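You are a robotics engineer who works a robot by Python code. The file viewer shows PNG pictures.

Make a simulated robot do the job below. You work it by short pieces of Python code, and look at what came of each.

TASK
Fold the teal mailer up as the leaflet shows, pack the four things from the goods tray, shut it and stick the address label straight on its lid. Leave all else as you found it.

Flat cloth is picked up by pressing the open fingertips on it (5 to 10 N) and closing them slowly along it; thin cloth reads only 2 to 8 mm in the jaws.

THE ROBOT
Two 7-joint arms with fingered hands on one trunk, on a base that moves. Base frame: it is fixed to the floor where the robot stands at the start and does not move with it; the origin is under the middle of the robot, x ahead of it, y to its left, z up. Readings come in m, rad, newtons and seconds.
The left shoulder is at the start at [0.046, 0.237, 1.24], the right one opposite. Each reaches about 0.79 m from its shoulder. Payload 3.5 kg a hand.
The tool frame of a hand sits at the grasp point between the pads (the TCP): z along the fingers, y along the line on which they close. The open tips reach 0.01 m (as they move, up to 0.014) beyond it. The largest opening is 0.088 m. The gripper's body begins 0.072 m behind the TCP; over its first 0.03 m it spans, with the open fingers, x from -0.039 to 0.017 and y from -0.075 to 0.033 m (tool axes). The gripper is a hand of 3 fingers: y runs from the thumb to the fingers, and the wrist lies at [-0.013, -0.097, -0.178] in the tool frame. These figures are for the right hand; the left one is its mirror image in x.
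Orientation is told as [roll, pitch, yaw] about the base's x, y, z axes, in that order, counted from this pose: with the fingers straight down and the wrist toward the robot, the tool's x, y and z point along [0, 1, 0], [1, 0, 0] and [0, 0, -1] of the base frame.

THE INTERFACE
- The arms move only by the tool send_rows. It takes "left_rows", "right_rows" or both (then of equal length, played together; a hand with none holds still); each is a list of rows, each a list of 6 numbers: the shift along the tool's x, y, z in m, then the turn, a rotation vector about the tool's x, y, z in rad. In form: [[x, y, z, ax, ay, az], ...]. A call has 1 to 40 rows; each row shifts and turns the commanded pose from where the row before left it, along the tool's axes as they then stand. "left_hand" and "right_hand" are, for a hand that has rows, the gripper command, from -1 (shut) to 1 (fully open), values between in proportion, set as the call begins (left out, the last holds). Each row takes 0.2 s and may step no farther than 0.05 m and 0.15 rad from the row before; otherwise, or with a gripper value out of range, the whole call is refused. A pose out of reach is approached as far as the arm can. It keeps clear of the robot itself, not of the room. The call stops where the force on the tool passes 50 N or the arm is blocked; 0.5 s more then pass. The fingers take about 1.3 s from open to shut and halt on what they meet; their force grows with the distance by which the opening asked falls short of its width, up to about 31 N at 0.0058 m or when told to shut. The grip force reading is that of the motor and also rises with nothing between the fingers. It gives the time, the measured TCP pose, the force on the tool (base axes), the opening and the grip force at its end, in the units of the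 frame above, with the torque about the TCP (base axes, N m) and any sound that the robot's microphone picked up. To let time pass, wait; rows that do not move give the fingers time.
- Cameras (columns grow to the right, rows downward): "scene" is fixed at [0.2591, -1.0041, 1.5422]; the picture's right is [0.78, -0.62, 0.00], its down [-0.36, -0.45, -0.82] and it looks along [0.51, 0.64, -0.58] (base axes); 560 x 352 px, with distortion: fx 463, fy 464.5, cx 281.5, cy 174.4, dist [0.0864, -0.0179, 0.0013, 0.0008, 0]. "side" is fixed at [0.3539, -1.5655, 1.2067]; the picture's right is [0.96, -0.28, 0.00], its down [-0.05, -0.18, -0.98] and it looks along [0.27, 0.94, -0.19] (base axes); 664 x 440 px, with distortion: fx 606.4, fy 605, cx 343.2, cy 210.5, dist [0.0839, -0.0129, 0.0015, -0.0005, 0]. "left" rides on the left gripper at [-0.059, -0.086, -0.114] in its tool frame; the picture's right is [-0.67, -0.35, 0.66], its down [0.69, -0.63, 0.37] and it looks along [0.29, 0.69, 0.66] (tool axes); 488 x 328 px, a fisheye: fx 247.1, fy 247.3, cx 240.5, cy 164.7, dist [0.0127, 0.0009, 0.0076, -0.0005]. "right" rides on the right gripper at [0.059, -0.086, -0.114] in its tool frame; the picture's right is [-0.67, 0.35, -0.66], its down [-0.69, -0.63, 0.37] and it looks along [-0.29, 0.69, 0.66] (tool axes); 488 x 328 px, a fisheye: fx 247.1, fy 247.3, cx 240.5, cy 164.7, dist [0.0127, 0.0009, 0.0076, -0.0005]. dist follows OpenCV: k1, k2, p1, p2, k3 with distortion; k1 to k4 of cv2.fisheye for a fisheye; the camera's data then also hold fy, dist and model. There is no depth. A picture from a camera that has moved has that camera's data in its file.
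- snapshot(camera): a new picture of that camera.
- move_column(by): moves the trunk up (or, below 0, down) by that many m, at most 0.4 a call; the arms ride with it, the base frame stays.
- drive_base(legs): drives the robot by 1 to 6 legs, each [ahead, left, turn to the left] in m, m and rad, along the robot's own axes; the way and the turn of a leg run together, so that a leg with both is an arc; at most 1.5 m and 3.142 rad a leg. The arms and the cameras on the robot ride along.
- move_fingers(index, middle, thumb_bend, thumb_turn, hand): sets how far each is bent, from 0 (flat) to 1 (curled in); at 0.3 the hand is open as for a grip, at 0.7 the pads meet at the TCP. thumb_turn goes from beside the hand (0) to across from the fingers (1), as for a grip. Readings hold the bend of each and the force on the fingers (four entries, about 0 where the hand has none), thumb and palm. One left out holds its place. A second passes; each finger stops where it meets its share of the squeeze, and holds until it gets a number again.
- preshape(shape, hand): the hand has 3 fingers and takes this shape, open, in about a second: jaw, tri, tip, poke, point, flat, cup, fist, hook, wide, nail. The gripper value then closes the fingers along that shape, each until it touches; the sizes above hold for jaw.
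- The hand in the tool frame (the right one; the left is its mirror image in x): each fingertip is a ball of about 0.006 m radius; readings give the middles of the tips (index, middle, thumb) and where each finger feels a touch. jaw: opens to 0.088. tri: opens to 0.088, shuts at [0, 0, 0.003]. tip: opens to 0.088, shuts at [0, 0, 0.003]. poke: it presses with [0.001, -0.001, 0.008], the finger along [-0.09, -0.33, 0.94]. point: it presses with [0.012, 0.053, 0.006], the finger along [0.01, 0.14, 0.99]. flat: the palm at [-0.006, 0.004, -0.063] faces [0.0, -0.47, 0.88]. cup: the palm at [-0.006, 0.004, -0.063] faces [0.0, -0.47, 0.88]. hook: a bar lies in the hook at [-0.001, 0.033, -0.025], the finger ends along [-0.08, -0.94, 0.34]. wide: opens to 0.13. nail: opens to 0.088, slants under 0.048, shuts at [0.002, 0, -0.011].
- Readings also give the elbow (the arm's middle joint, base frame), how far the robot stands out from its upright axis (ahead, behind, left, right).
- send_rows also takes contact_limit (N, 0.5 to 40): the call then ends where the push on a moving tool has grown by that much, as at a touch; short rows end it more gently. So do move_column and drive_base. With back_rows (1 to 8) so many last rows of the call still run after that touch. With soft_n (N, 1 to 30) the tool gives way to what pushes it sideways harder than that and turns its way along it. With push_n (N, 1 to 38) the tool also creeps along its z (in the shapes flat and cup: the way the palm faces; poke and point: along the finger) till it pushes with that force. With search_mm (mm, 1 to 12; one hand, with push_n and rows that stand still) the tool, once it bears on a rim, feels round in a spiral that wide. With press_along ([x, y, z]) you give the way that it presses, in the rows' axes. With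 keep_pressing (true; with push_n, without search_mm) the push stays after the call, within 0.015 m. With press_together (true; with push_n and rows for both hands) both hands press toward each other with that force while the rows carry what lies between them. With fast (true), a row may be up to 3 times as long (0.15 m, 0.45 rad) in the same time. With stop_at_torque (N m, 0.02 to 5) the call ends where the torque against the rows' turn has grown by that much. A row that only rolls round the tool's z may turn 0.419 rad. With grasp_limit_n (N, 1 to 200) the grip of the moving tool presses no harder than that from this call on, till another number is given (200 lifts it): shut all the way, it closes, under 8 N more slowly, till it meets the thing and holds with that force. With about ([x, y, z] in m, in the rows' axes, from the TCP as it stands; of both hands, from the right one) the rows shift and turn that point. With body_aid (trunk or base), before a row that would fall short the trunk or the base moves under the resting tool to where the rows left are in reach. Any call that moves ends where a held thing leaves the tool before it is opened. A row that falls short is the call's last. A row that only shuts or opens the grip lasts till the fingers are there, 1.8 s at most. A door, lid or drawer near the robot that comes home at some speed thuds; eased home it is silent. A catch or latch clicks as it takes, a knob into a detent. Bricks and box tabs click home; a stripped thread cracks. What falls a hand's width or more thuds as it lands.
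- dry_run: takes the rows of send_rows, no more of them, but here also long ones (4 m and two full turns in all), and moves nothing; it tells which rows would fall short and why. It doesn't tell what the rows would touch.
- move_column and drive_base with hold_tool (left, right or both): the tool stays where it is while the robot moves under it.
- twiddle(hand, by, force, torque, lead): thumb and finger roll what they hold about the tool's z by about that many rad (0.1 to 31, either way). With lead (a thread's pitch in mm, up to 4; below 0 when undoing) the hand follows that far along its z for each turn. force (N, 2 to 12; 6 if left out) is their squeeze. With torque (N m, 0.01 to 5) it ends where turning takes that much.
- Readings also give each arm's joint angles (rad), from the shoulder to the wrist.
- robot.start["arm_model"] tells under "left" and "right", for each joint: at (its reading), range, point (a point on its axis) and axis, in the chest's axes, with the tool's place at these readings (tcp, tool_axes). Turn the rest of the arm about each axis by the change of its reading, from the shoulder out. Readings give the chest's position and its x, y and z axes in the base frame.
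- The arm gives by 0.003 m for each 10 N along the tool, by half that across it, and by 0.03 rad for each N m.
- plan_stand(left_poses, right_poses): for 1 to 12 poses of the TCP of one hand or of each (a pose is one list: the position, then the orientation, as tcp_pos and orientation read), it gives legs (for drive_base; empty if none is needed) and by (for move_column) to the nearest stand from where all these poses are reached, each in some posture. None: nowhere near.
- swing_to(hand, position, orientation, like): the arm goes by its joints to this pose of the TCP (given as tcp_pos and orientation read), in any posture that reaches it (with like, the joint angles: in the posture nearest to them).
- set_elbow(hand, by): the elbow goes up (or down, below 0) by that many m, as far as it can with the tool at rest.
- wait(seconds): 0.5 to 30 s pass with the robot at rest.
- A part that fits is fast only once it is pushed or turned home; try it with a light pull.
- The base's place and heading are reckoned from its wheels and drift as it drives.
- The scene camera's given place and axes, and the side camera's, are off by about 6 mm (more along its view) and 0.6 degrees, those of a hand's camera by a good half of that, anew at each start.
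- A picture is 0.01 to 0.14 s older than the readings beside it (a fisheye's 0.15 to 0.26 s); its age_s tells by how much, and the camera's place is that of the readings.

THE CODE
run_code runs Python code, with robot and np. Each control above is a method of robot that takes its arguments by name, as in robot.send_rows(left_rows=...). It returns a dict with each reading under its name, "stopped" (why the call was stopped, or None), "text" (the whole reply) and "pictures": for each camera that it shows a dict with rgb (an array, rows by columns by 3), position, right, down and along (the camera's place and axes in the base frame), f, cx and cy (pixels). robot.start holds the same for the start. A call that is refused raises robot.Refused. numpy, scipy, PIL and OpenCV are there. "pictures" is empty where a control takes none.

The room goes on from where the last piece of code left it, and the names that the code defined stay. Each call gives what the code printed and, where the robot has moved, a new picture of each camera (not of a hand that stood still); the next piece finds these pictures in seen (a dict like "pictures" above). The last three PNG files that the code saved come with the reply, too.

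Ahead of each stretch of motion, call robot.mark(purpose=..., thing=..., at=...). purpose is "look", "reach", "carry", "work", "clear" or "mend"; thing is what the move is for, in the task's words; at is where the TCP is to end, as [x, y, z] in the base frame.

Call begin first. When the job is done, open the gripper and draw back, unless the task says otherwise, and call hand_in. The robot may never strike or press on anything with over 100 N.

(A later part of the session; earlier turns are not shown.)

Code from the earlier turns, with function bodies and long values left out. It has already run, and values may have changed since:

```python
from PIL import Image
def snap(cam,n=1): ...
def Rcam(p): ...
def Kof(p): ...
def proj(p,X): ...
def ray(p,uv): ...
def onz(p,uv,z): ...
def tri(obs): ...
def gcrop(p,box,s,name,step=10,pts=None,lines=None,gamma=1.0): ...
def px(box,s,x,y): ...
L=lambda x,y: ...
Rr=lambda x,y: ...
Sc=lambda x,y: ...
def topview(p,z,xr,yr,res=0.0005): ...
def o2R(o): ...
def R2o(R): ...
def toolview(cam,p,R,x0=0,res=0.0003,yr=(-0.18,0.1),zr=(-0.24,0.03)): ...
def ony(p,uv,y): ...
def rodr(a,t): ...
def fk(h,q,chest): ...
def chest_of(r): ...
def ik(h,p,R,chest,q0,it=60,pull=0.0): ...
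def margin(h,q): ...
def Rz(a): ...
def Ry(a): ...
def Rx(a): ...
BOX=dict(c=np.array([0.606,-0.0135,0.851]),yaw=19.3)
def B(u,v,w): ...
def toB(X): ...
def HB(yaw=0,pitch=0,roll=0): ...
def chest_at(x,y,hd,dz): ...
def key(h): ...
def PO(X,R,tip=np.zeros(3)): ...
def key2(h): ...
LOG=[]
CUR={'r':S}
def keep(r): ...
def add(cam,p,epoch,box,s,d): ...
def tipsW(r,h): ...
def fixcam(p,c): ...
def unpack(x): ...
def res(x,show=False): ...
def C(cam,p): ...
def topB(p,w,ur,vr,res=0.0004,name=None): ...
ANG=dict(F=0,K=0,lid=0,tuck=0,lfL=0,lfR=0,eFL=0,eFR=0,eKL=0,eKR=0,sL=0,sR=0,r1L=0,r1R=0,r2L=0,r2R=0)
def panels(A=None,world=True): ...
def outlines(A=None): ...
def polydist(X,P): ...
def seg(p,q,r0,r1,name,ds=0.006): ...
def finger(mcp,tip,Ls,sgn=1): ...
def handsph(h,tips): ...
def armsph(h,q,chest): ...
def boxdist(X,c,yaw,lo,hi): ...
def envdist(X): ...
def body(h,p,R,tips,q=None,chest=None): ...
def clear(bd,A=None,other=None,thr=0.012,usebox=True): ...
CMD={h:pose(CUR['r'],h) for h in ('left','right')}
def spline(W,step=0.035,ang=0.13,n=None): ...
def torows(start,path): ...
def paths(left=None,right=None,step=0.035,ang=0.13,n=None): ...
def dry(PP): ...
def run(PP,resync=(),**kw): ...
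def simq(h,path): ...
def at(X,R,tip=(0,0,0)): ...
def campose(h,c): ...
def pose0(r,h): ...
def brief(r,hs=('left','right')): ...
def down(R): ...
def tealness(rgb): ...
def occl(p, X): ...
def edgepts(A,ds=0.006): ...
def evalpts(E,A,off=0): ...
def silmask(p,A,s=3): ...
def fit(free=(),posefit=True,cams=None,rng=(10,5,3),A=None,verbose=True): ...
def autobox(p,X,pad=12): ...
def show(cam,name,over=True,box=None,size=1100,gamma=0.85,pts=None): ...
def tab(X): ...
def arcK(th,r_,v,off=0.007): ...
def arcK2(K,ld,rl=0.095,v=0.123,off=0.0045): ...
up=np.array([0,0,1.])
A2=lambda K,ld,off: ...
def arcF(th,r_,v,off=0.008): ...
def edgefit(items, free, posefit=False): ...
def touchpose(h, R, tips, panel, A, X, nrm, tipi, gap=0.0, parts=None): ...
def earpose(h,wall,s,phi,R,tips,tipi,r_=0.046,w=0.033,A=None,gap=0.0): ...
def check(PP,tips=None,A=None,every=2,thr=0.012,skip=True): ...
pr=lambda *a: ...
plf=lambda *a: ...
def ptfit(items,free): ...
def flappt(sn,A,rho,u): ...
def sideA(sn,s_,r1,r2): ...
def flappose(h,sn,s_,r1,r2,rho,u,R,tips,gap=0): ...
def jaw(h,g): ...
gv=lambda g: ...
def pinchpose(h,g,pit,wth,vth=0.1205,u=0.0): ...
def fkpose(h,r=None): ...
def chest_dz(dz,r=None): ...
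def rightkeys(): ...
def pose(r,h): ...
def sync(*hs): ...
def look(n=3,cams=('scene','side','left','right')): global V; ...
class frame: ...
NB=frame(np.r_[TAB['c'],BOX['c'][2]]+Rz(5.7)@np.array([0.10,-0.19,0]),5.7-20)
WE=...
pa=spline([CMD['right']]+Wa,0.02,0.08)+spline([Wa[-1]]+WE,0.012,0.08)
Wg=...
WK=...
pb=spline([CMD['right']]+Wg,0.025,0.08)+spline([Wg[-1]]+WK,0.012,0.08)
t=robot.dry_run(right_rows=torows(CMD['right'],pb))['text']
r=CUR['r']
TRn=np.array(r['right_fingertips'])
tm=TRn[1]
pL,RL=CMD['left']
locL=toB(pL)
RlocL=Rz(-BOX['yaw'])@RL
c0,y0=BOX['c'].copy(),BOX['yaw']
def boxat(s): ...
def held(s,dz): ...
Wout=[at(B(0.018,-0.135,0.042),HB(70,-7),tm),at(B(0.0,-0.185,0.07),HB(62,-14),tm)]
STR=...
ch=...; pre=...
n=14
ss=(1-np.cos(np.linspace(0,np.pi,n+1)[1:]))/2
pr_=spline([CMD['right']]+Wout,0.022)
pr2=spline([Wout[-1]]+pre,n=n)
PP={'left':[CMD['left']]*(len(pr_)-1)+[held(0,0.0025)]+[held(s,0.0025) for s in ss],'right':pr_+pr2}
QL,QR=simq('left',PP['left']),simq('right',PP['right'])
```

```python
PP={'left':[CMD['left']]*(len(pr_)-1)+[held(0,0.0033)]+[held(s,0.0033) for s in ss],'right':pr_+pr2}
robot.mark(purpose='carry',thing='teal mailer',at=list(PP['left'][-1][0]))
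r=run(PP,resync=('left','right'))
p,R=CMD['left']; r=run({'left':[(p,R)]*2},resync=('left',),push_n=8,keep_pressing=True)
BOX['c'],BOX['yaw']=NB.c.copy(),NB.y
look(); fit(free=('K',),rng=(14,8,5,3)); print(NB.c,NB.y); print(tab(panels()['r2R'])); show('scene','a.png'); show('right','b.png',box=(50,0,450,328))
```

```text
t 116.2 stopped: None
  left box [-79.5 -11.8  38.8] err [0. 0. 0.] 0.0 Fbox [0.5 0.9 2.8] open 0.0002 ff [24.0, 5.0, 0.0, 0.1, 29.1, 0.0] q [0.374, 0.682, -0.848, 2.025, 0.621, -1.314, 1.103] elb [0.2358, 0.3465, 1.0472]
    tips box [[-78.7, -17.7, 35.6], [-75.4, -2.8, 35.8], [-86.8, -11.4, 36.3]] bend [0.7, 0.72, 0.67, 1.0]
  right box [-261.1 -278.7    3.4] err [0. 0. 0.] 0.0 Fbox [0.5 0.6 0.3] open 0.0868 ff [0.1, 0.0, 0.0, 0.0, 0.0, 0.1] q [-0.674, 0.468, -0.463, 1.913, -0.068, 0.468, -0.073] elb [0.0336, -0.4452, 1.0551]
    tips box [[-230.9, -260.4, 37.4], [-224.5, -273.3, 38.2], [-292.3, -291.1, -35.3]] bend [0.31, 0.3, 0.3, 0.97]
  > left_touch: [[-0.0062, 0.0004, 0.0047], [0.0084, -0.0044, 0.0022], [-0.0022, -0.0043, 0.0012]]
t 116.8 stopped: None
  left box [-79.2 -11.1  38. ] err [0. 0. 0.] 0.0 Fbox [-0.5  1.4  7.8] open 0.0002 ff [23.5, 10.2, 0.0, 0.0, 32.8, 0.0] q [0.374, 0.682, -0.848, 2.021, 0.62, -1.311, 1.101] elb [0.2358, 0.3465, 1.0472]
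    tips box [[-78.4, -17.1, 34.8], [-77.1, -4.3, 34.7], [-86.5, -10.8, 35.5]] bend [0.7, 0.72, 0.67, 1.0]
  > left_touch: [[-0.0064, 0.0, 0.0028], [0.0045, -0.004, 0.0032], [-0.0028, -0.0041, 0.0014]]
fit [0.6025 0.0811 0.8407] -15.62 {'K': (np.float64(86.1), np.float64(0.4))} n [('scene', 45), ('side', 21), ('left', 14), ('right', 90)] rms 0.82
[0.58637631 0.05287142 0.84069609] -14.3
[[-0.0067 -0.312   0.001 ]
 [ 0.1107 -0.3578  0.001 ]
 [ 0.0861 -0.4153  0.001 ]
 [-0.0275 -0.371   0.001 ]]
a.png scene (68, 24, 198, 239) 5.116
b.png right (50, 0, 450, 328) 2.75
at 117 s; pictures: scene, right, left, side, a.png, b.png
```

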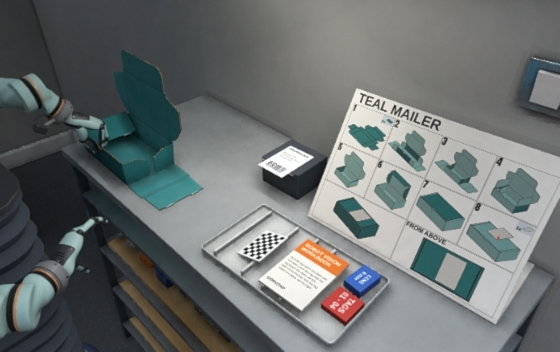

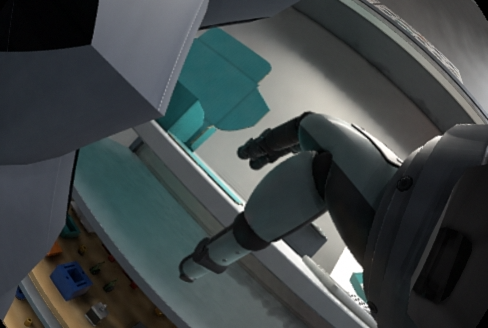

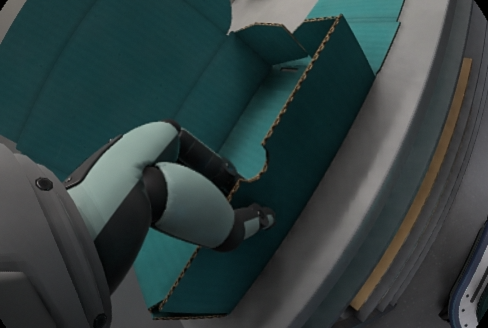

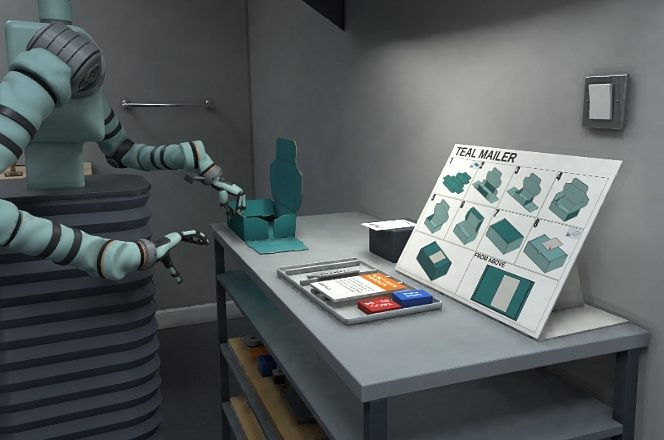

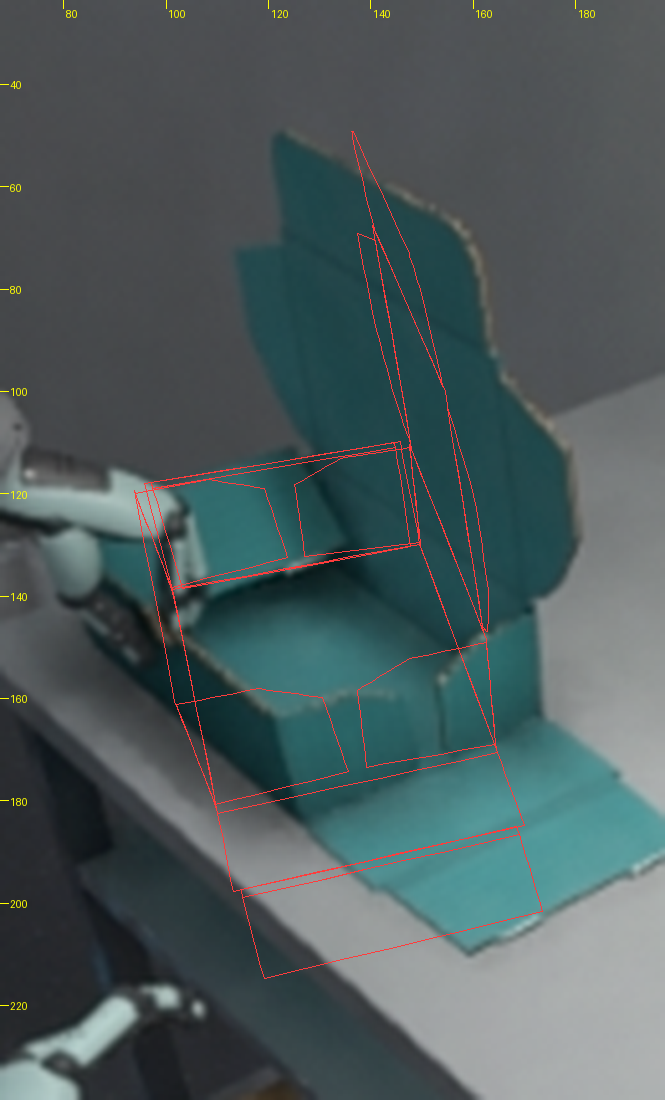

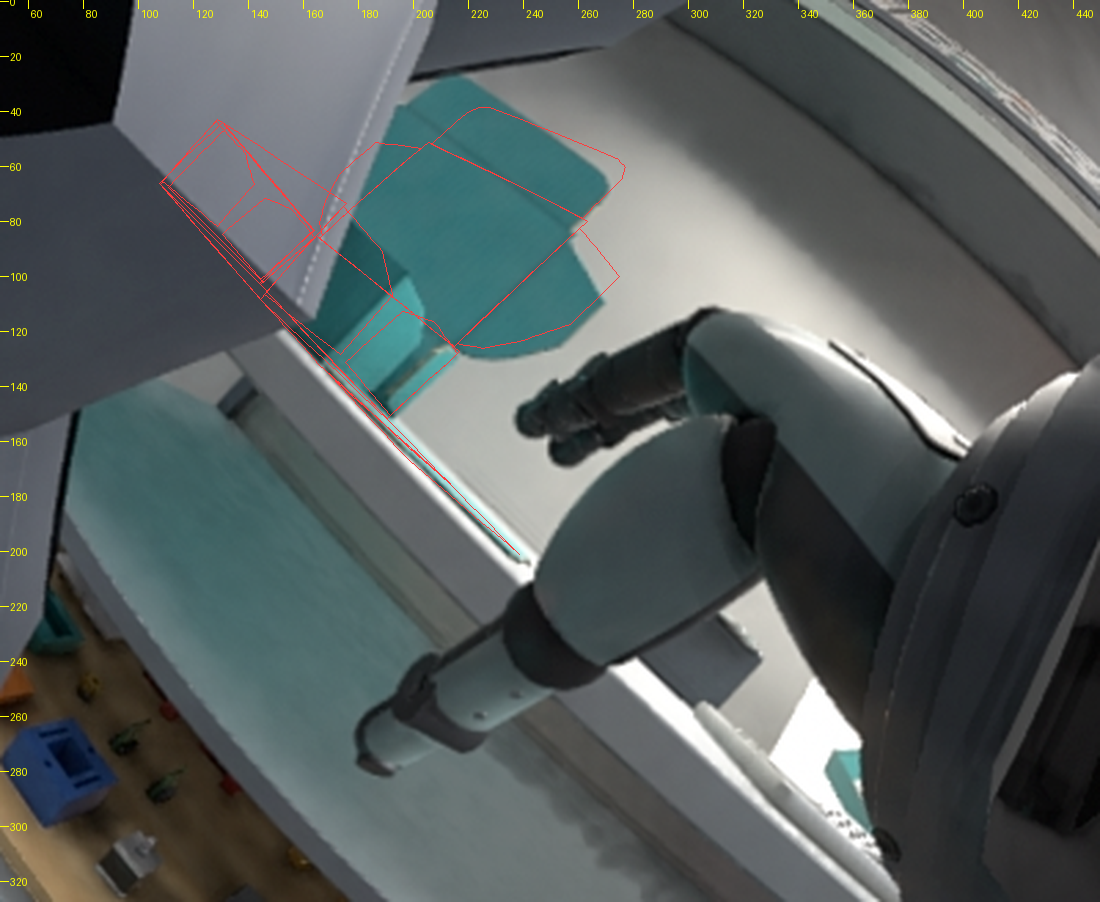

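```python
pL=pose(CUR['r'],'left')[0]; BOX['yaw']=2.0; BOX['c']=np.r_[(pL-Rz(2)@np.array([-0.072,0.022,0]))[:2],BOX['c'][2]]; ANG.update(K=84)
look(5); fit(free=('K',),rng=(14,8,5,3),cams=['scene','side','left']); print(tab(panels()['r2R'])); show('scene','a.png'); show('left','b.png',box=(100,0,488,328)); show('side','c.png',over=False)
```

```text
fit [0.5922 0.073  0.8407] 5.23 {'K': (np.float64(84.6), np.float64(0.1))} n [('scene', 272), ('side', 271), ('left', 131)] rms 0.49
[[ 0.0433 -0.354   0.001 ]
 [ 0.1693 -0.355   0.001 ]
 [ 0.1667 -0.4175  0.001 ]
 [ 0.0447 -0.4165  0.001 ]]
a.png scene (53, 24, 227, 234) 5.238
b.png left (100, 0, 488, 328) 2.835
c.png side (199, 112, 333, 278) 6.627
at 117 s; pictures: a.png, b.png, c.png
```

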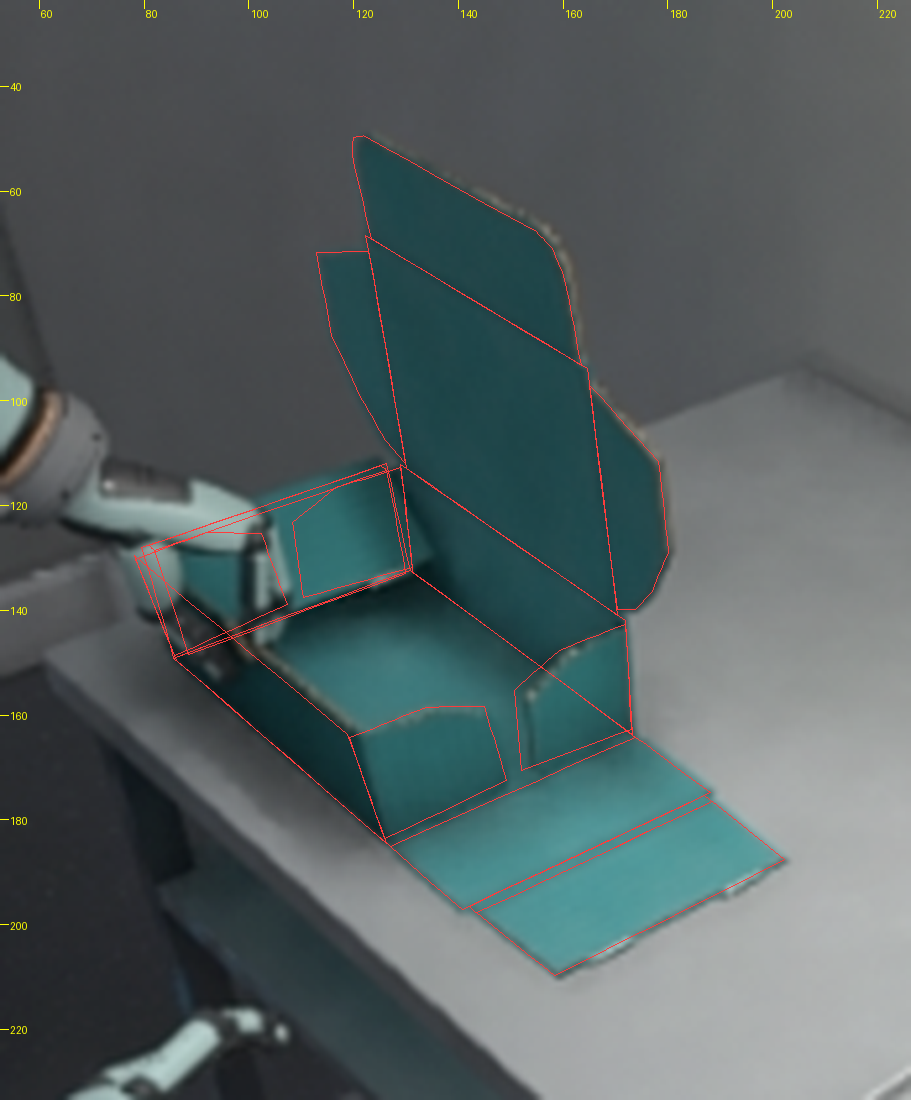

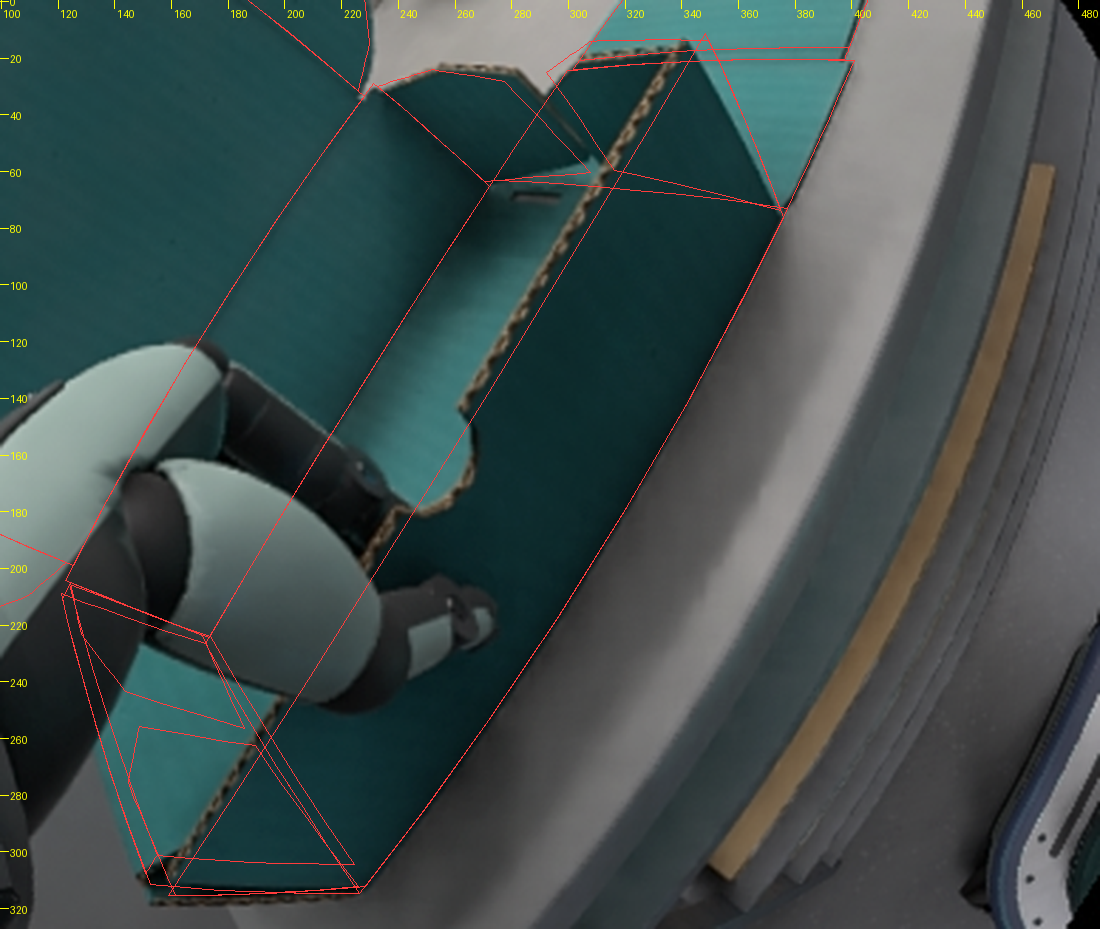

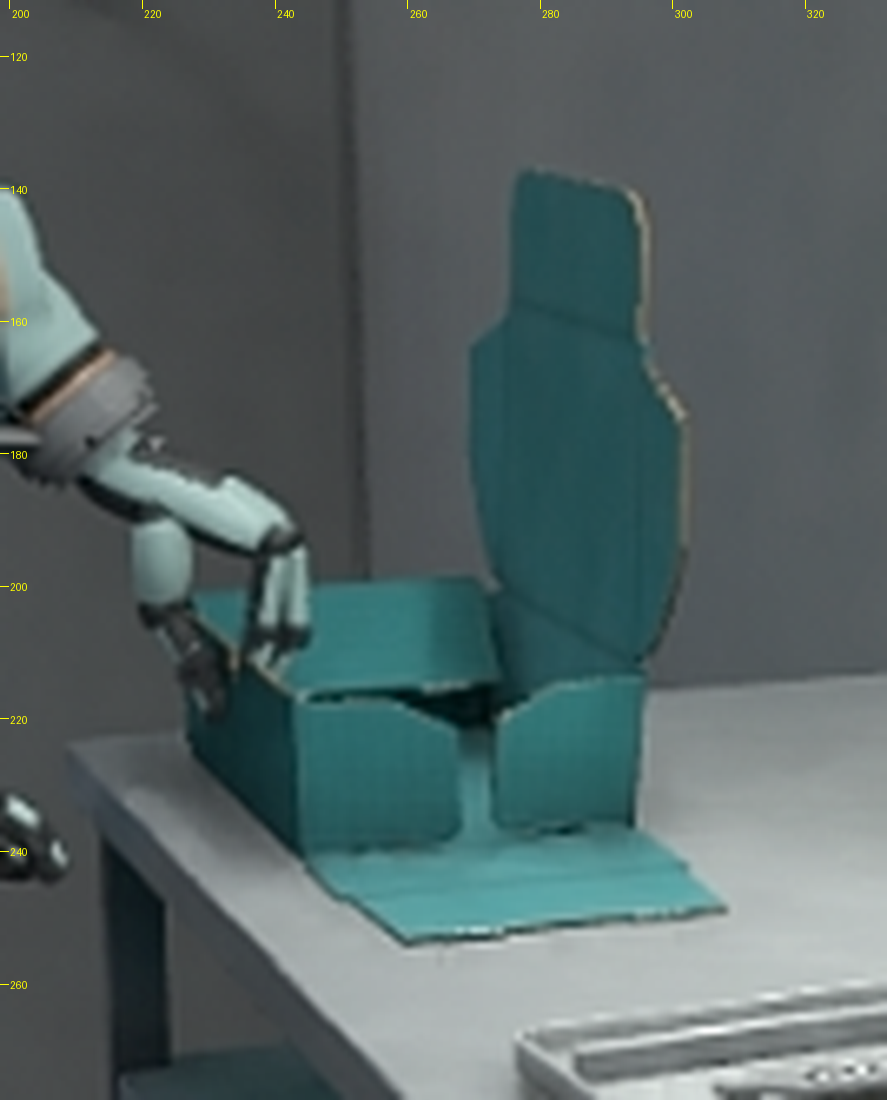

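```python
import inspect
look(2)
for c in V: print(c,V[c]['rgb'].shape)
Image.fromarray(V['scene']['rgb']).resize((1120,704),Image.LANCZOS).save('a.png')
Image.fromarray(V['side']['rgb']).resize((1328,880),Image.LANCZOS).save('b.png')
Image.fromarray(np.hstack([V['left']['rgb'],V['right']['rgb']])).resize((1952,656),Image.LANCZOS).save('c.png')
print(CUR['r']['text'])
```

```text
scene (352, 560, 3)
side (440, 664, 3)
left (328, 488, 3)
right (328, 488, 3)
t: 116.8
left_tcp_pos: [0.5256, 0.0938, 0.8809]
left_orientation: [0.0, -0.058, -0.253]
left_force: [-0.8, 1.3, 7.8]
left_mean force: [0.11, 1.38, 5.22]
left_still pressing with: 8
left_ft_torque: [0.01, -0.06, 0.08]
left_opening: 0.0002
left_grip_force: 30.9
left_shape: jaw
left_bend: [0.7, 0.72, 0.67, 1.0]
left_finger forces: [23.5, 10.2, 0.0, 0.0, 32.8, 0.0]
left_fingertips: [[-0.0051, 0.003, 0.0034], [0.0071, -0.0012, 0.0032], [-0.0028, -0.0069, 0.0021]]
left_touch: [[-0.0064, 0.0, 0.0028], [0.0045, -0.004, 0.0032], [-0.0028, -0.0041, 0.0014]]
left_joint angles: [0.374, 0.682, -0.848, 2.021, 0.62, -1.311, 1.101]
left_elbow: [0.2358, 0.3465, 1.0472]
right_tcp_pos: [0.3983, -0.2049, 0.8467]
right_orientation: [-0.005, -0.834, 0.578]
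right_force: [-0.4, 0.7, -0.5]
right_mean force: [0.37, -0.14, 0.19]
right_ft_torque: [0.01, -0.02, 0.01]
right_opening: 0.0868
right_grip_force: 0.0
right_shape: jaw
right_bend: [0.31, 0.3, 0.3, 0.97]
right_finger forces: [0.1, 0.0, 0.0, 0.0, 0.0, 0.1]
right_fingertips: [[0.0053, 0.0487, 0.0031], [-0.0091, 0.0499, 0.0033], [0.0006, -0.0512, 0.0011]]
right_joint angles: [-0.674, 0.468, -0.463, 1.913, -0.068, 0.468, -0.073]
right_elbow: [0.0336, -0.4452, 1.0551]
left joints allow a turn about the tool's z of: [5.061, -1.396]
trunk travel left (down, up): [-0.348, 0.107]
robot x, y, heading: [0.1563, -0.0788, 0.139]
stands out: [0.432, 0.252, 0.478, 0.417]
chest position: [0.1293, -0.0801, 1.2717]
chest axes: [[0.9895, 0.1413, -0.0314], [-0.1414, 0.99, 0.0], [0.031, 0.0044, 0.9995]]
at 117 s; pictures: a.png, b.png, c.png
```

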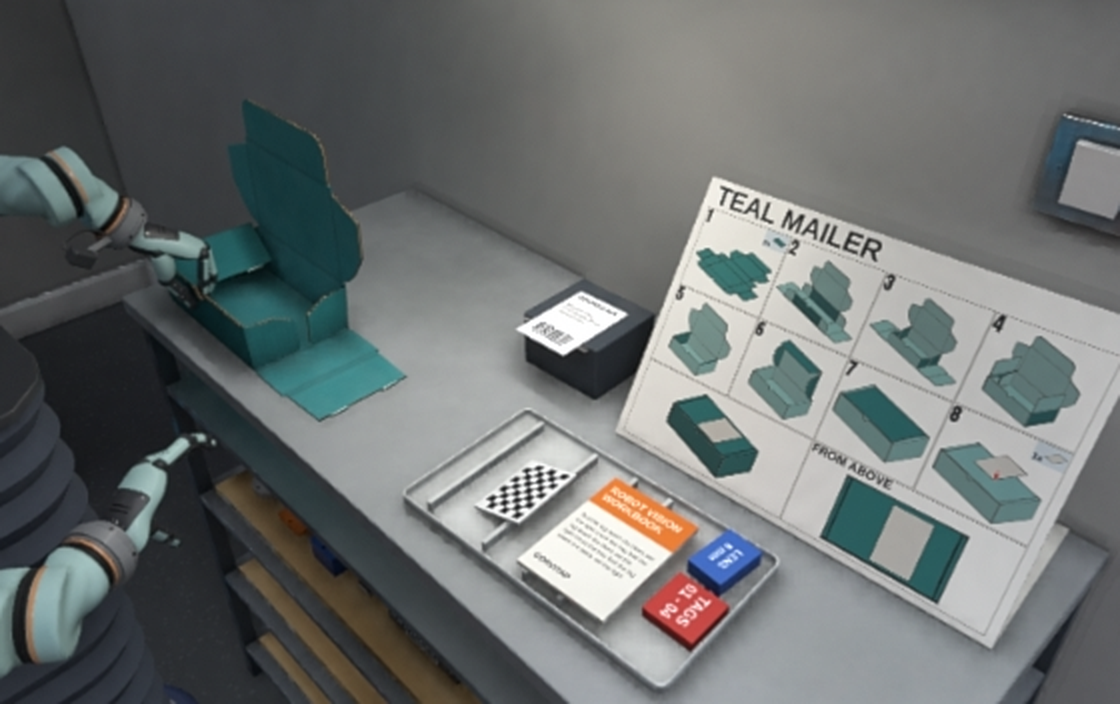

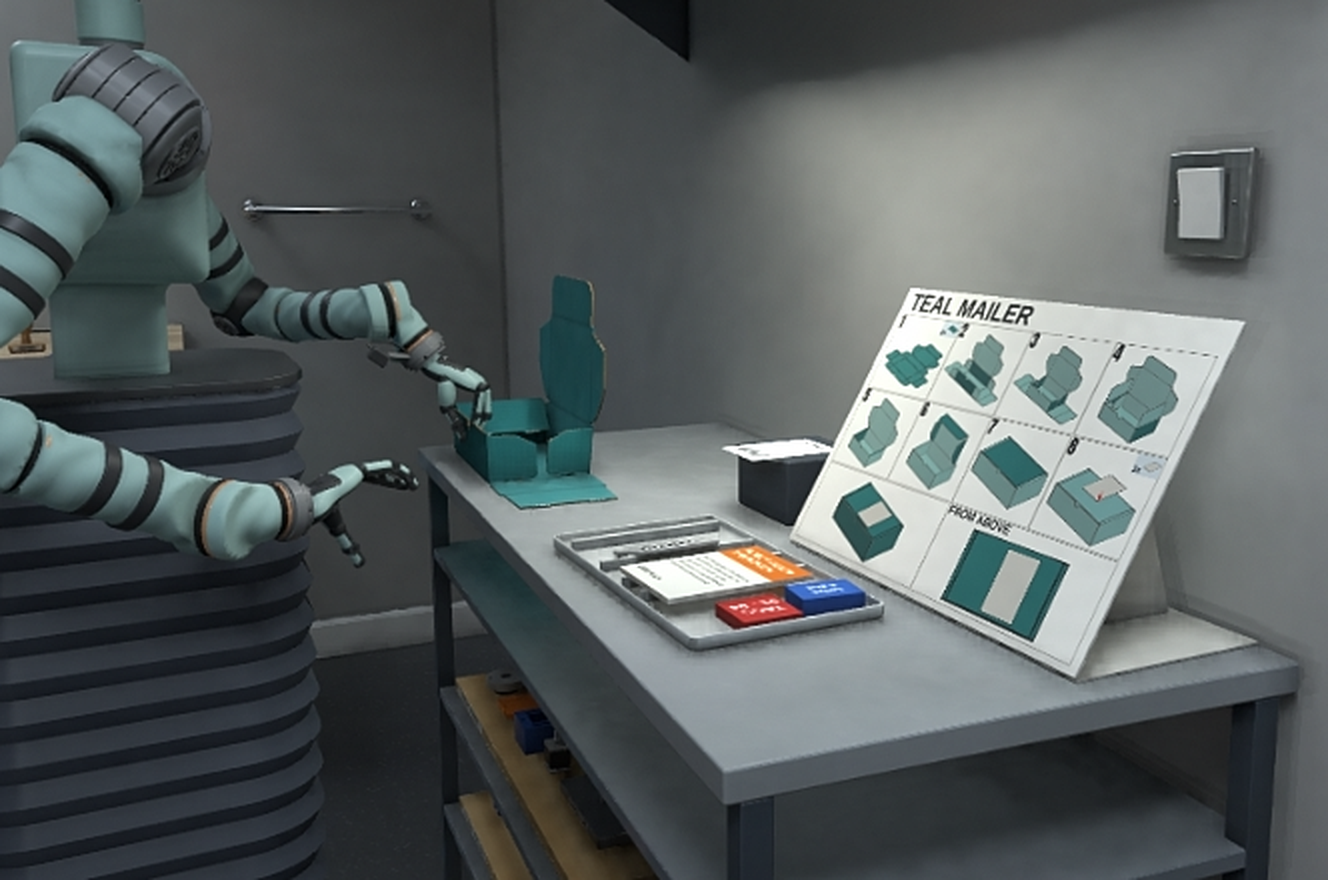

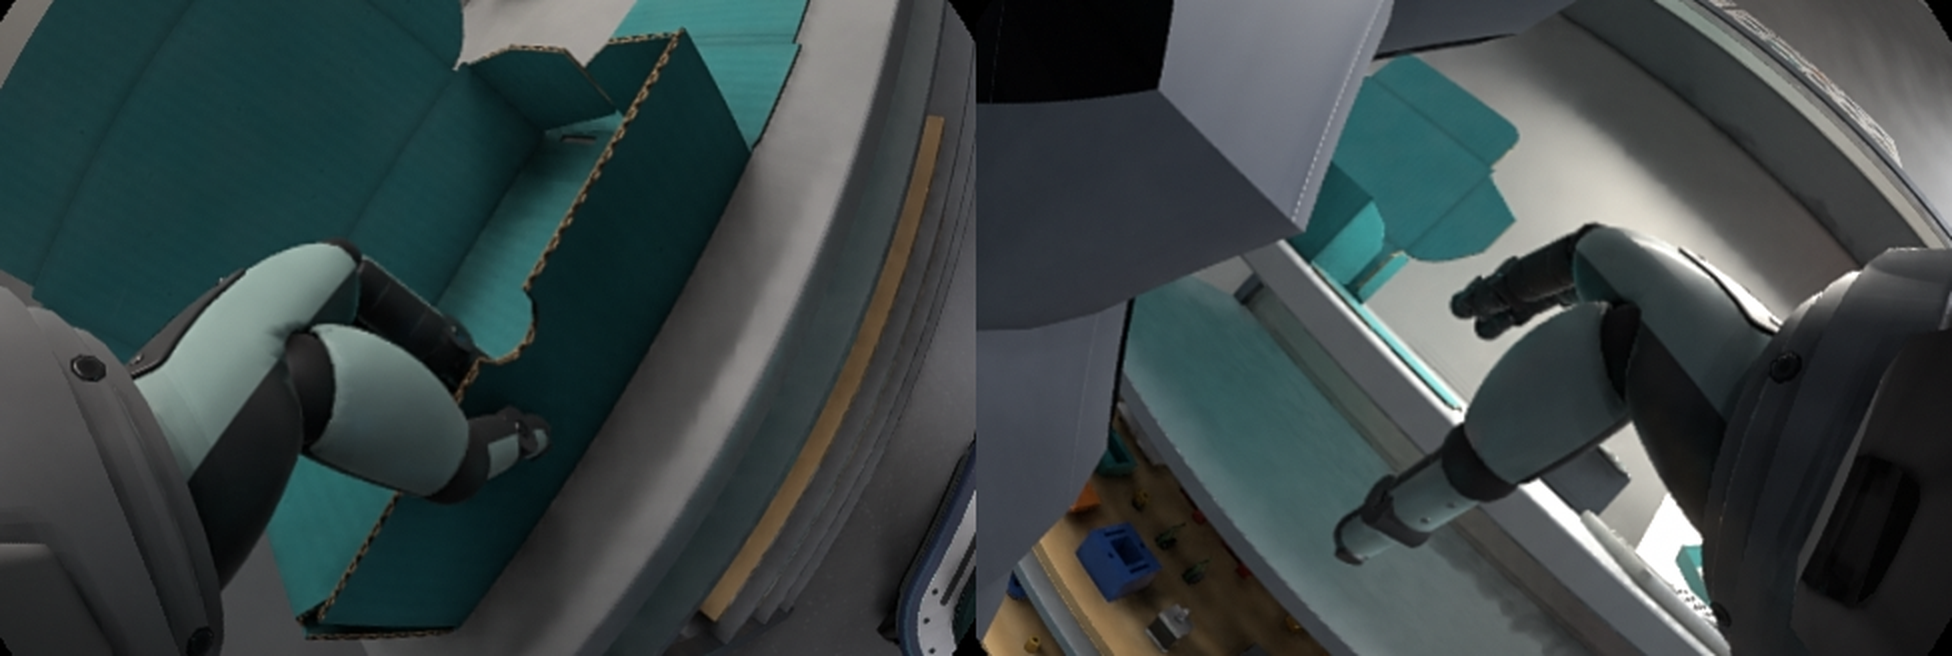

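```python
look(6)
gcrop(V['scene'],(70,90,215,215),7,'a.png',10,gamma=0.7)
gcrop(V['side'],(215,180,320,260),10,'b.png',10,gamma=0.7)
gcrop(V['left'],(110,200,290,328),6,'c.png',10,gamma=0.7)
print(len(LOG))
for i,l in enumerate(LOG[-14:]):
    print(len(LOG)-14+i,l['t'],l['stopped'],'L',l['left_tcp_pos'],l['left_orientation'],l['left_opening'],l['left_force'],'R',l['right_tcp_pos'],l['right_opening'],l['right_force'])
print(set(k for l in LOG for k in l))
```

```text
50
36 80.7 None L [0.5679, 0.2536, 0.9304] [0.0, -0.611, -1.247] 0.0881 [-1.3, 1.1, 0.9] R [0.5588, 0.0627, 0.8676] 0.0 [0.8, -0.3, 10.5]
37 82.6 None L [0.5868, 0.2126, 0.8993] [0.0, -0.461, -1.395] 0.062 [-1.4, 1.4, 2.5] R [0.5586, 0.0626, 0.8676] 0.0 [0.4, -0.3, 9.7]
38 83.9 None L [0.5866, 0.2104, 0.8769] [0.0, -0.145, -1.393] 0.0395 [0.3, 1.1, 2.8] R [0.5588, 0.0627, 0.8675] 0.0 [2.2, 0.4, 9.8]
39 85.9 None L [0.5829, 0.2278, 0.8682] [-0.001, 0.003, -1.39] 0.0163 [-0.9, 3.3, 2.5] R [0.558, 0.0623, 0.8669] 0.0 [0.3, 0.0, 12.5]
40 87.4 None L [0.584, 0.2264, 0.8699] [-0.001, 0.001, -1.392] 0.0097 [-3.4, 2.6, 2.6] R [0.558, 0.062, 0.8667] 0.0 [1.0, -0.6, 12.0]
41 89.3 None L [0.5841, 0.2261, 0.8698] [-0.001, 0.001, -1.392] 0.0199 [1.2, 0.3, 0.1] R [0.5583, 0.0622, 0.867] 0.0 [0.7, -0.2, 12.0]
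42 91.1 None L [0.5849, 0.2264, 0.9664] [0.0, 0.005, -1.392] 0.0196 [0.6, 0.8, -0.4] R [0.5569, 0.061, 0.9622] 0.0 [-0.8, 0.6, 0.5]
43 95.1 None L [0.5321, 0.1282, 0.8818] [-0.001, -0.048, 0.178] 0.0353 [-0.2, -0.6, 0.9] R [0.5135, -0.1023, 0.9254] 0.0 [0.0, -0.3, -0.8]
44 96.0 None L [0.5322, 0.1281, 0.8819] [-0.001, -0.048, 0.178] 0.0353 [0.2, -0.2, 0.4] R [0.5135, -0.1024, 0.9254] 0.0824 [-0.4, 0.2, -0.1]
45 99.3 None L [0.5335, 0.1272, 0.8808] [-0.001, -0.053, 0.179] 0.0002 [0.8, 0.1, 8.6] R [0.5133, -0.1024, 0.9251] 0.0813 [0.8, -0.2, 0.6]
46 106.4 None L [0.5337, 0.1272, 0.8808] [-0.002, -0.052, 0.179] 0.0002 [1.2, 0.5, 8.0] R [0.6041, -0.0252, 0.8705] 0.0801 [0.5, -0.2, -0.8]
47 111.2 None L [0.5336, 0.1273, 0.8808] [-0.002, -0.052, 0.179] 0.0002 [1.7, 0.6, 8.0] R [0.6321, -0.0201, 0.8723] 0.0862 [0.1, -1.9, -0.3]
48 116.2 None L [0.5253, 0.0935, 0.8811] [-0.002, -0.058, -0.253] 0.0002 [0.3, 1.0, 2.8] R [0.3986, -0.2048, 0.8465] 0.0868 [0.4, 0.7, 0.3]
49 116.8 None L [0.5256, 0.0938, 0.8809] [0.0, -0.058, -0.253] 0.0002 [-0.8, 1.3, 7.8] R [0.3983, -0.2049, 0.8467] 0.0868 [-0.4, 0.7, -0.5]
{'right_shape', "left joints allow a turn about the tool's z of", 'right_touch', 'left_ft_torque', 'left_finger forces', 'right_ft_torque', 'right_joint angles', 'right_bend', 'right_finger forces', 't', 'stopped in row 8 (right hand)', 'text', 'left_tcp_pos', 'right_force', 'right_tcp_pos', 'left_joint angles', 'left_shape', 'chest axes', 'left_still pressing with', 'stands out', 'chest position', 'left_touch', 'left_force', 'left_opening', 'left_fingertips', 'right_mean force', 'right_elbow', 'left_mean force', "right joints allow a turn about the tool's z of", 'right_opening', 'left_grip_force', 'right_still pressing with', 'left_orientation', 'stopped', 'left_bend', 'left_elbow',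 'right_orientation', 'right_fingertips', 'trunk travel left (down, up)', 'robot x, y, heading', 'right_grip_force'}
at 117 s; pictures: a.png, b.png, c.png
```

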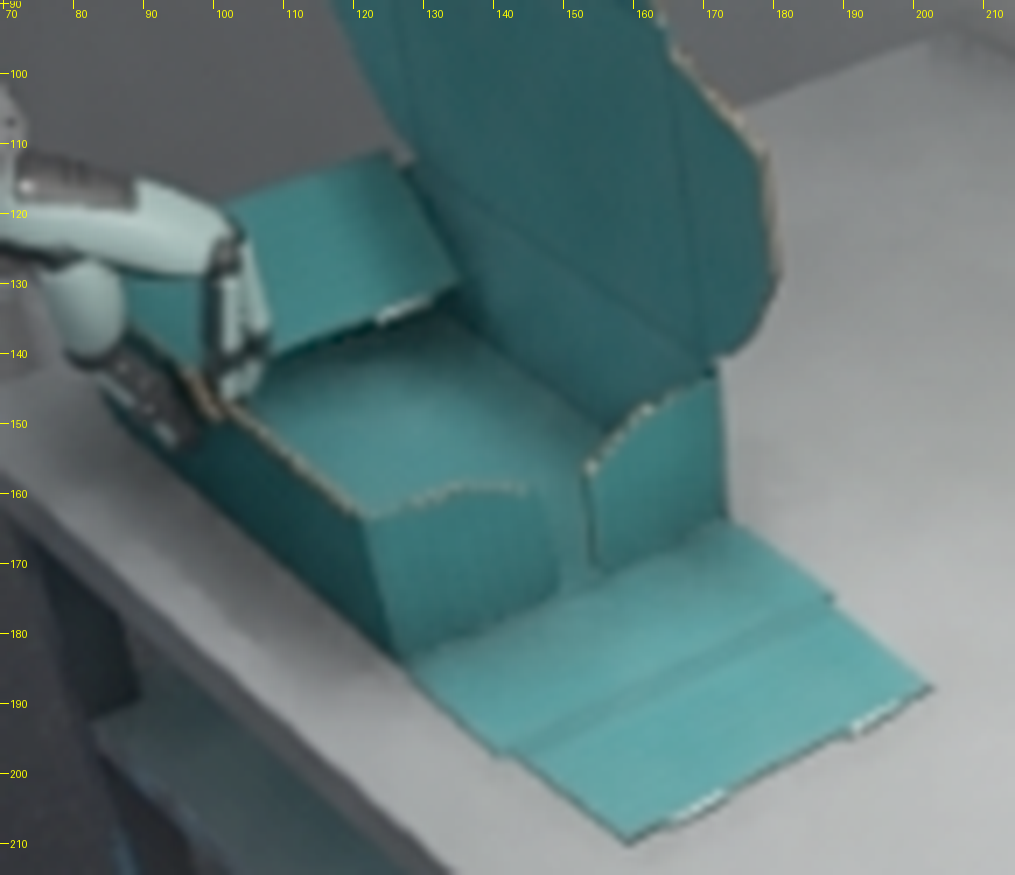

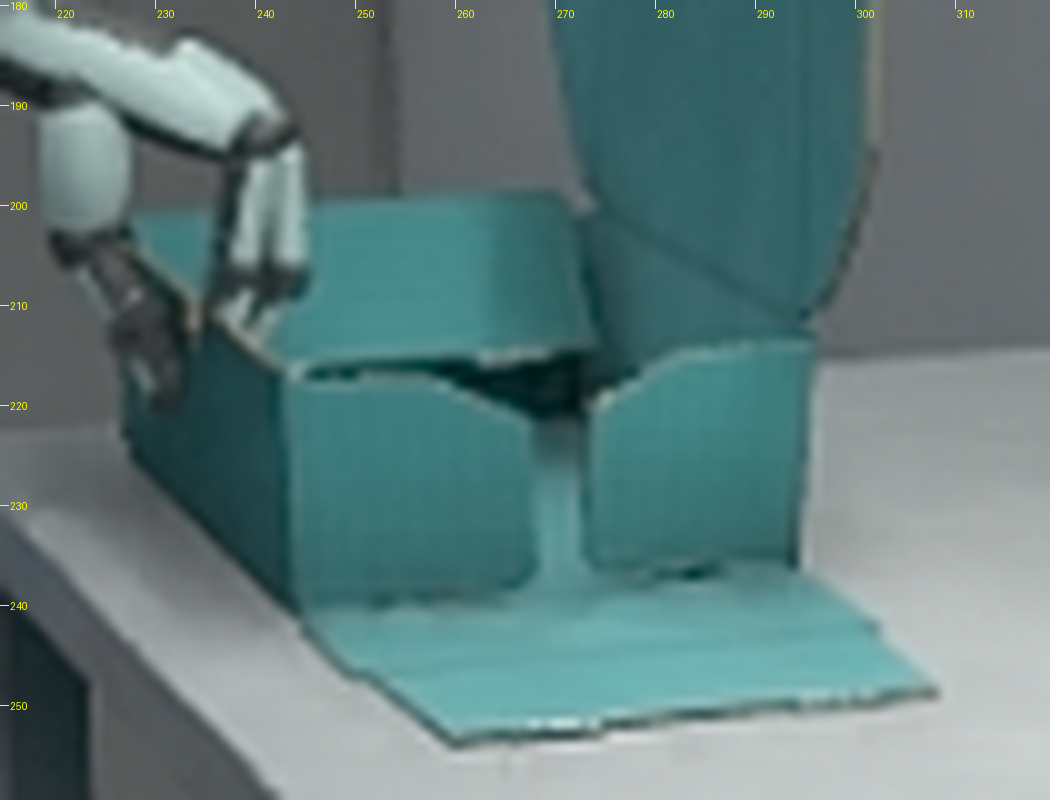

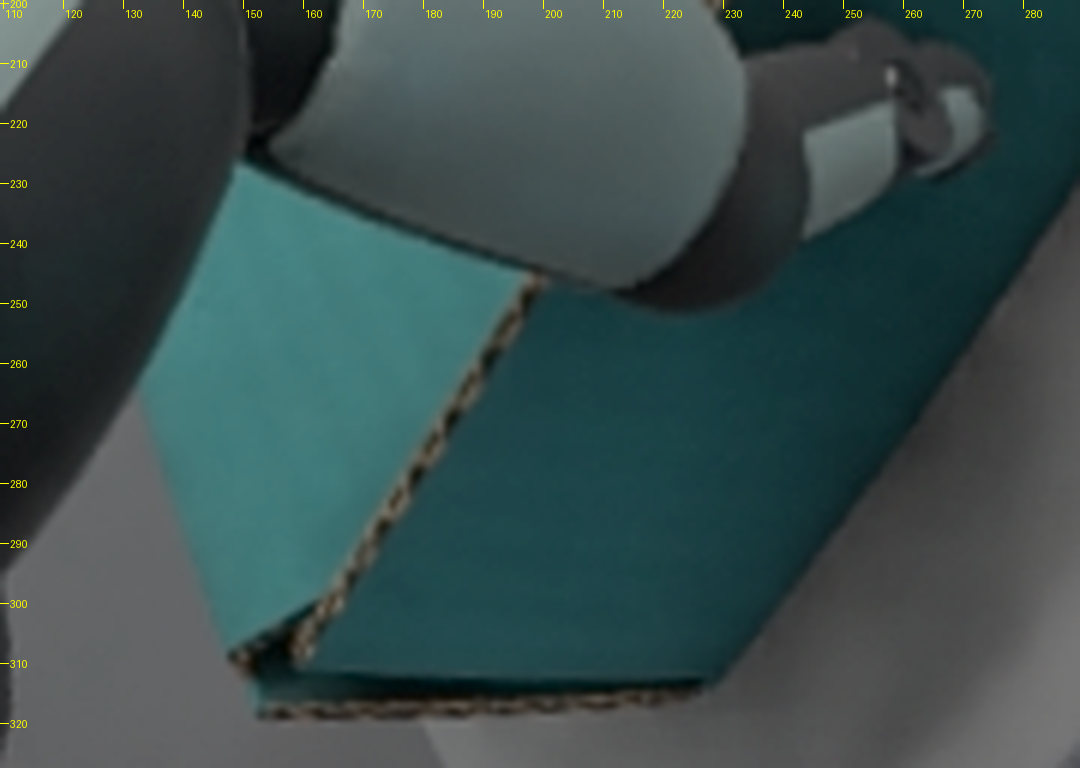

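```python
import os
for i in (45,46,47):
    l=LOG[i]; print(i,l['t']); 
    for k in ('left_opening','left_grip_force','left_bend','left_finger forces','left_fingertips','left_touch'): print('   ',k,l.get(k))
fs=sorted(os.listdir('pics'),key=lambda f:os.path.getmtime('pics/'+f)); print(len(fs),fs[-60:])
```

```text
45 99.3
    left_opening 0.0002
    left_grip_force 30.6
    left_bend [0.7, 0.71, 0.67, 1.0]
    left_finger forces [21.2, 11.2, 0.0, 0.0, 30.8, 0.1]
    left_fingertips [[-0.0052, 0.001, 0.0024], [0.01, 0.0017, 0.0026], [-0.0002, -0.0071, 0.0014]]
    left_touch [[-0.0055, -0.0009, 0.0029], [0.0105, -0.0009, 0.0034], [0.001, -0.0043, 0.0007]]
46 106.4
    left_opening 0.0002
    left_grip_force 31.1
    left_bend [0.7, 0.71, 0.67, 1.0]
    left_finger forces [21.2, 10.9, 0.0, 0.0, 30.5, 0.1]
    left_fingertips [[-0.0052, 0.001, 0.0024], [0.01, 0.0017, 0.0026], [-0.0002, -0.0071, 0.0014]]
    left_touch [[-0.0048, -0.0008, 0.0039], [0.0097, -0.0006, 0.003], [0.0006, -0.0034, 0.001]]
47 111.2
    left_opening 0.0002
    left_grip_force 31.4
    left_bend [0.7, 0.71, 0.67, 1.0]
    left_finger forces [20.4, 11.7, 0.1, 0.1, 31.0, 0.0]
    left_fingertips [[-0.0052, 0.001, 0.0024], [0.0094, 0.0016, 0.0033], [-0.0017, -0.007, 0.0018]]
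    left_touch [[-0.0055, -0.0012, 0.0029], [0.01, -0.0011, 0.0024], [0.0, -0.0038, 0.0009]]
1812 ['552_scene.json', '125_left.png', '785_scene.png', '448_right.png', '603_left.png', '094_left.json', '577_left.json', '490_scene.json', '168_right.png', '348_side.png', '380_side.png', '291_right.json', '046_right.json', '373_scene.json', '377_scene.png', '492_side.png', '817_scene.png', '729_side.json', '268_left.png', '252_left.png', '000_right.json', '758_side.json', '501_right.json', '482_right.png', '529_left.json', '000_side.png', '594_side.png', '102_side.png', '164_side.json', '584_scene.json', '225_left.json', '743_side.png', '814_scene.png', '364_side.json', '134_left.json', '257_scene.json', '298_scene.json', '031_right.json', '605_left.json', '201_right.json', '534_right.json', '542_side.png', '120_left.json', '738_left.png', '267_left.json', '683_scene.json', '683_scene.png', '664_side.png', '069_right.png', '241_side.png', '061_left.png', '389_scene.png', '510_side.png', '453_scene.json', '620_scene.png', '445_scene.png', '344_right.json', '835_right.png', '501_left.png', '238_right.png']
at 117 s; pictures: none, as the robot has not moved
```

```python
import json
fs=sorted(f for f in os.listdir('pics') if f.endswith('.json'))
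print(open('pics/'+fs[-30]).read()[:700])
last={}
out=[]
for f in fs:
    j=json.load(open('pics/'+f)); c=f[:-5].split('_')[1]
    if c in('left','right'):
        p=np.array(j['position'])
        if c not in last or np.linalg.norm(p-last[c])>0.004: out.append((f,p.round(3).tolist()))
        last[c]=p
print(out[-24:])
```

```text
{"position": [0.3539, -1.5655, 1.2067], "right": [0.9602, -0.2791, 0.0], "down": [-0.0519, -0.1787, -0.9825], "along": [0.2743, 0.9435, -0.1861], "f": 606.4, "cx": 343.2, "cy": 210.5, "fy": 605.0, "dist": [0.0839, -0.0129, 0.0015, -0.0005, 0], "model": "radial", "age_s": 0.11}
[('375_left.json', [0.374, 0.236, 0.958]), ('385_right.json', [0.499, 0.121, 1.017]), ('393_right.json', [0.541, 0.144, 1.039]), ('410_left.json', [0.402, 0.217, 0.968]), ('420_right.json', [0.545, 0.144, 1.041]), ('431_left.json', [0.338, 0.328, 0.963]), ('450_right.json', [0.481, 0.122, 0.995]), ('452_right.json', [0.479, 0.122, 0.988]), ('468_left.json', [0.479, 0.34, 0.963]), ('478_right.json', [0.479, 0.122, 0.984]), ('487_left.json', [0.493, 0.311, 0.978]), ('506_left.json', [0.363, 0.4, 0.763]), ('521_left.json', [0.47, 0.362, 0.976]), ('538_left.json', [0.508, 0.327, 0.965]), ('555_left.json', [0.511, 0.3, 0.977]), ('570_left.json', [0.512, 0.302, 0.982]), ('695_left.json', [0.513, 0.299, 1.081]), ('700_right.json', [0.481, 0.124, 1.082]), ('717_left.json', [0.454, 0.054, 0.992]), ('720_right.json', [0.423, -0.18, 1.022]), ('749_right.json', [0.565, -0.136, 0.973]), ('764_right.json', [0.562, -0.109, 0.978]), ('778_left.json', [0.423, 0.059, 0.989]), ('781_right.json', [0.246, -0.233, 0.859])]
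at 117 s; pictures: none, as the robot has not moved
```

```python
def old(n,c,k=12):
    L=[f for f in sorted(os.listdir('pics')) if f.endswith(c+'.png') and n<=int(f[:3])<n+k]
    j0=json.load(open('pics/'+L[0][:-3]+'json')); A=[]
    for f in L:
        j=json.load(open('pics/'+f[:-3]+'json'))
        if np.linalg.norm(np.array(j['position'])-j0['position'])<0.002: A.append(np.array(Image.open('pics/'+f).convert('RGB'),float))
    j0['rgb']=np.mean(A,0).round().astype(np.uint8); print(c,L[0],len(A))
    for k_ in ('position','right','down','along'): j0[k_]=np.array(j0[k_])
    return j0
pa=old(700,'right',10); pb=old(695,'left',12); pc=old(570,'left',20)
gcrop(pa,(0,0,488,328),2.6,'a.png',20,gamma=0.7); gcrop(pb,(0,0,488,328),2.6,'b.png',20,gamma=0.7); gcrop(pc,(0,0,488,328),2.6,'c.png',20,gamma=0.7)
```

```text
right 700_right.png 7
left 695_left.png 6
left 570_left.png 5
at 117 s; pictures: a.png, b.png, c.png
```

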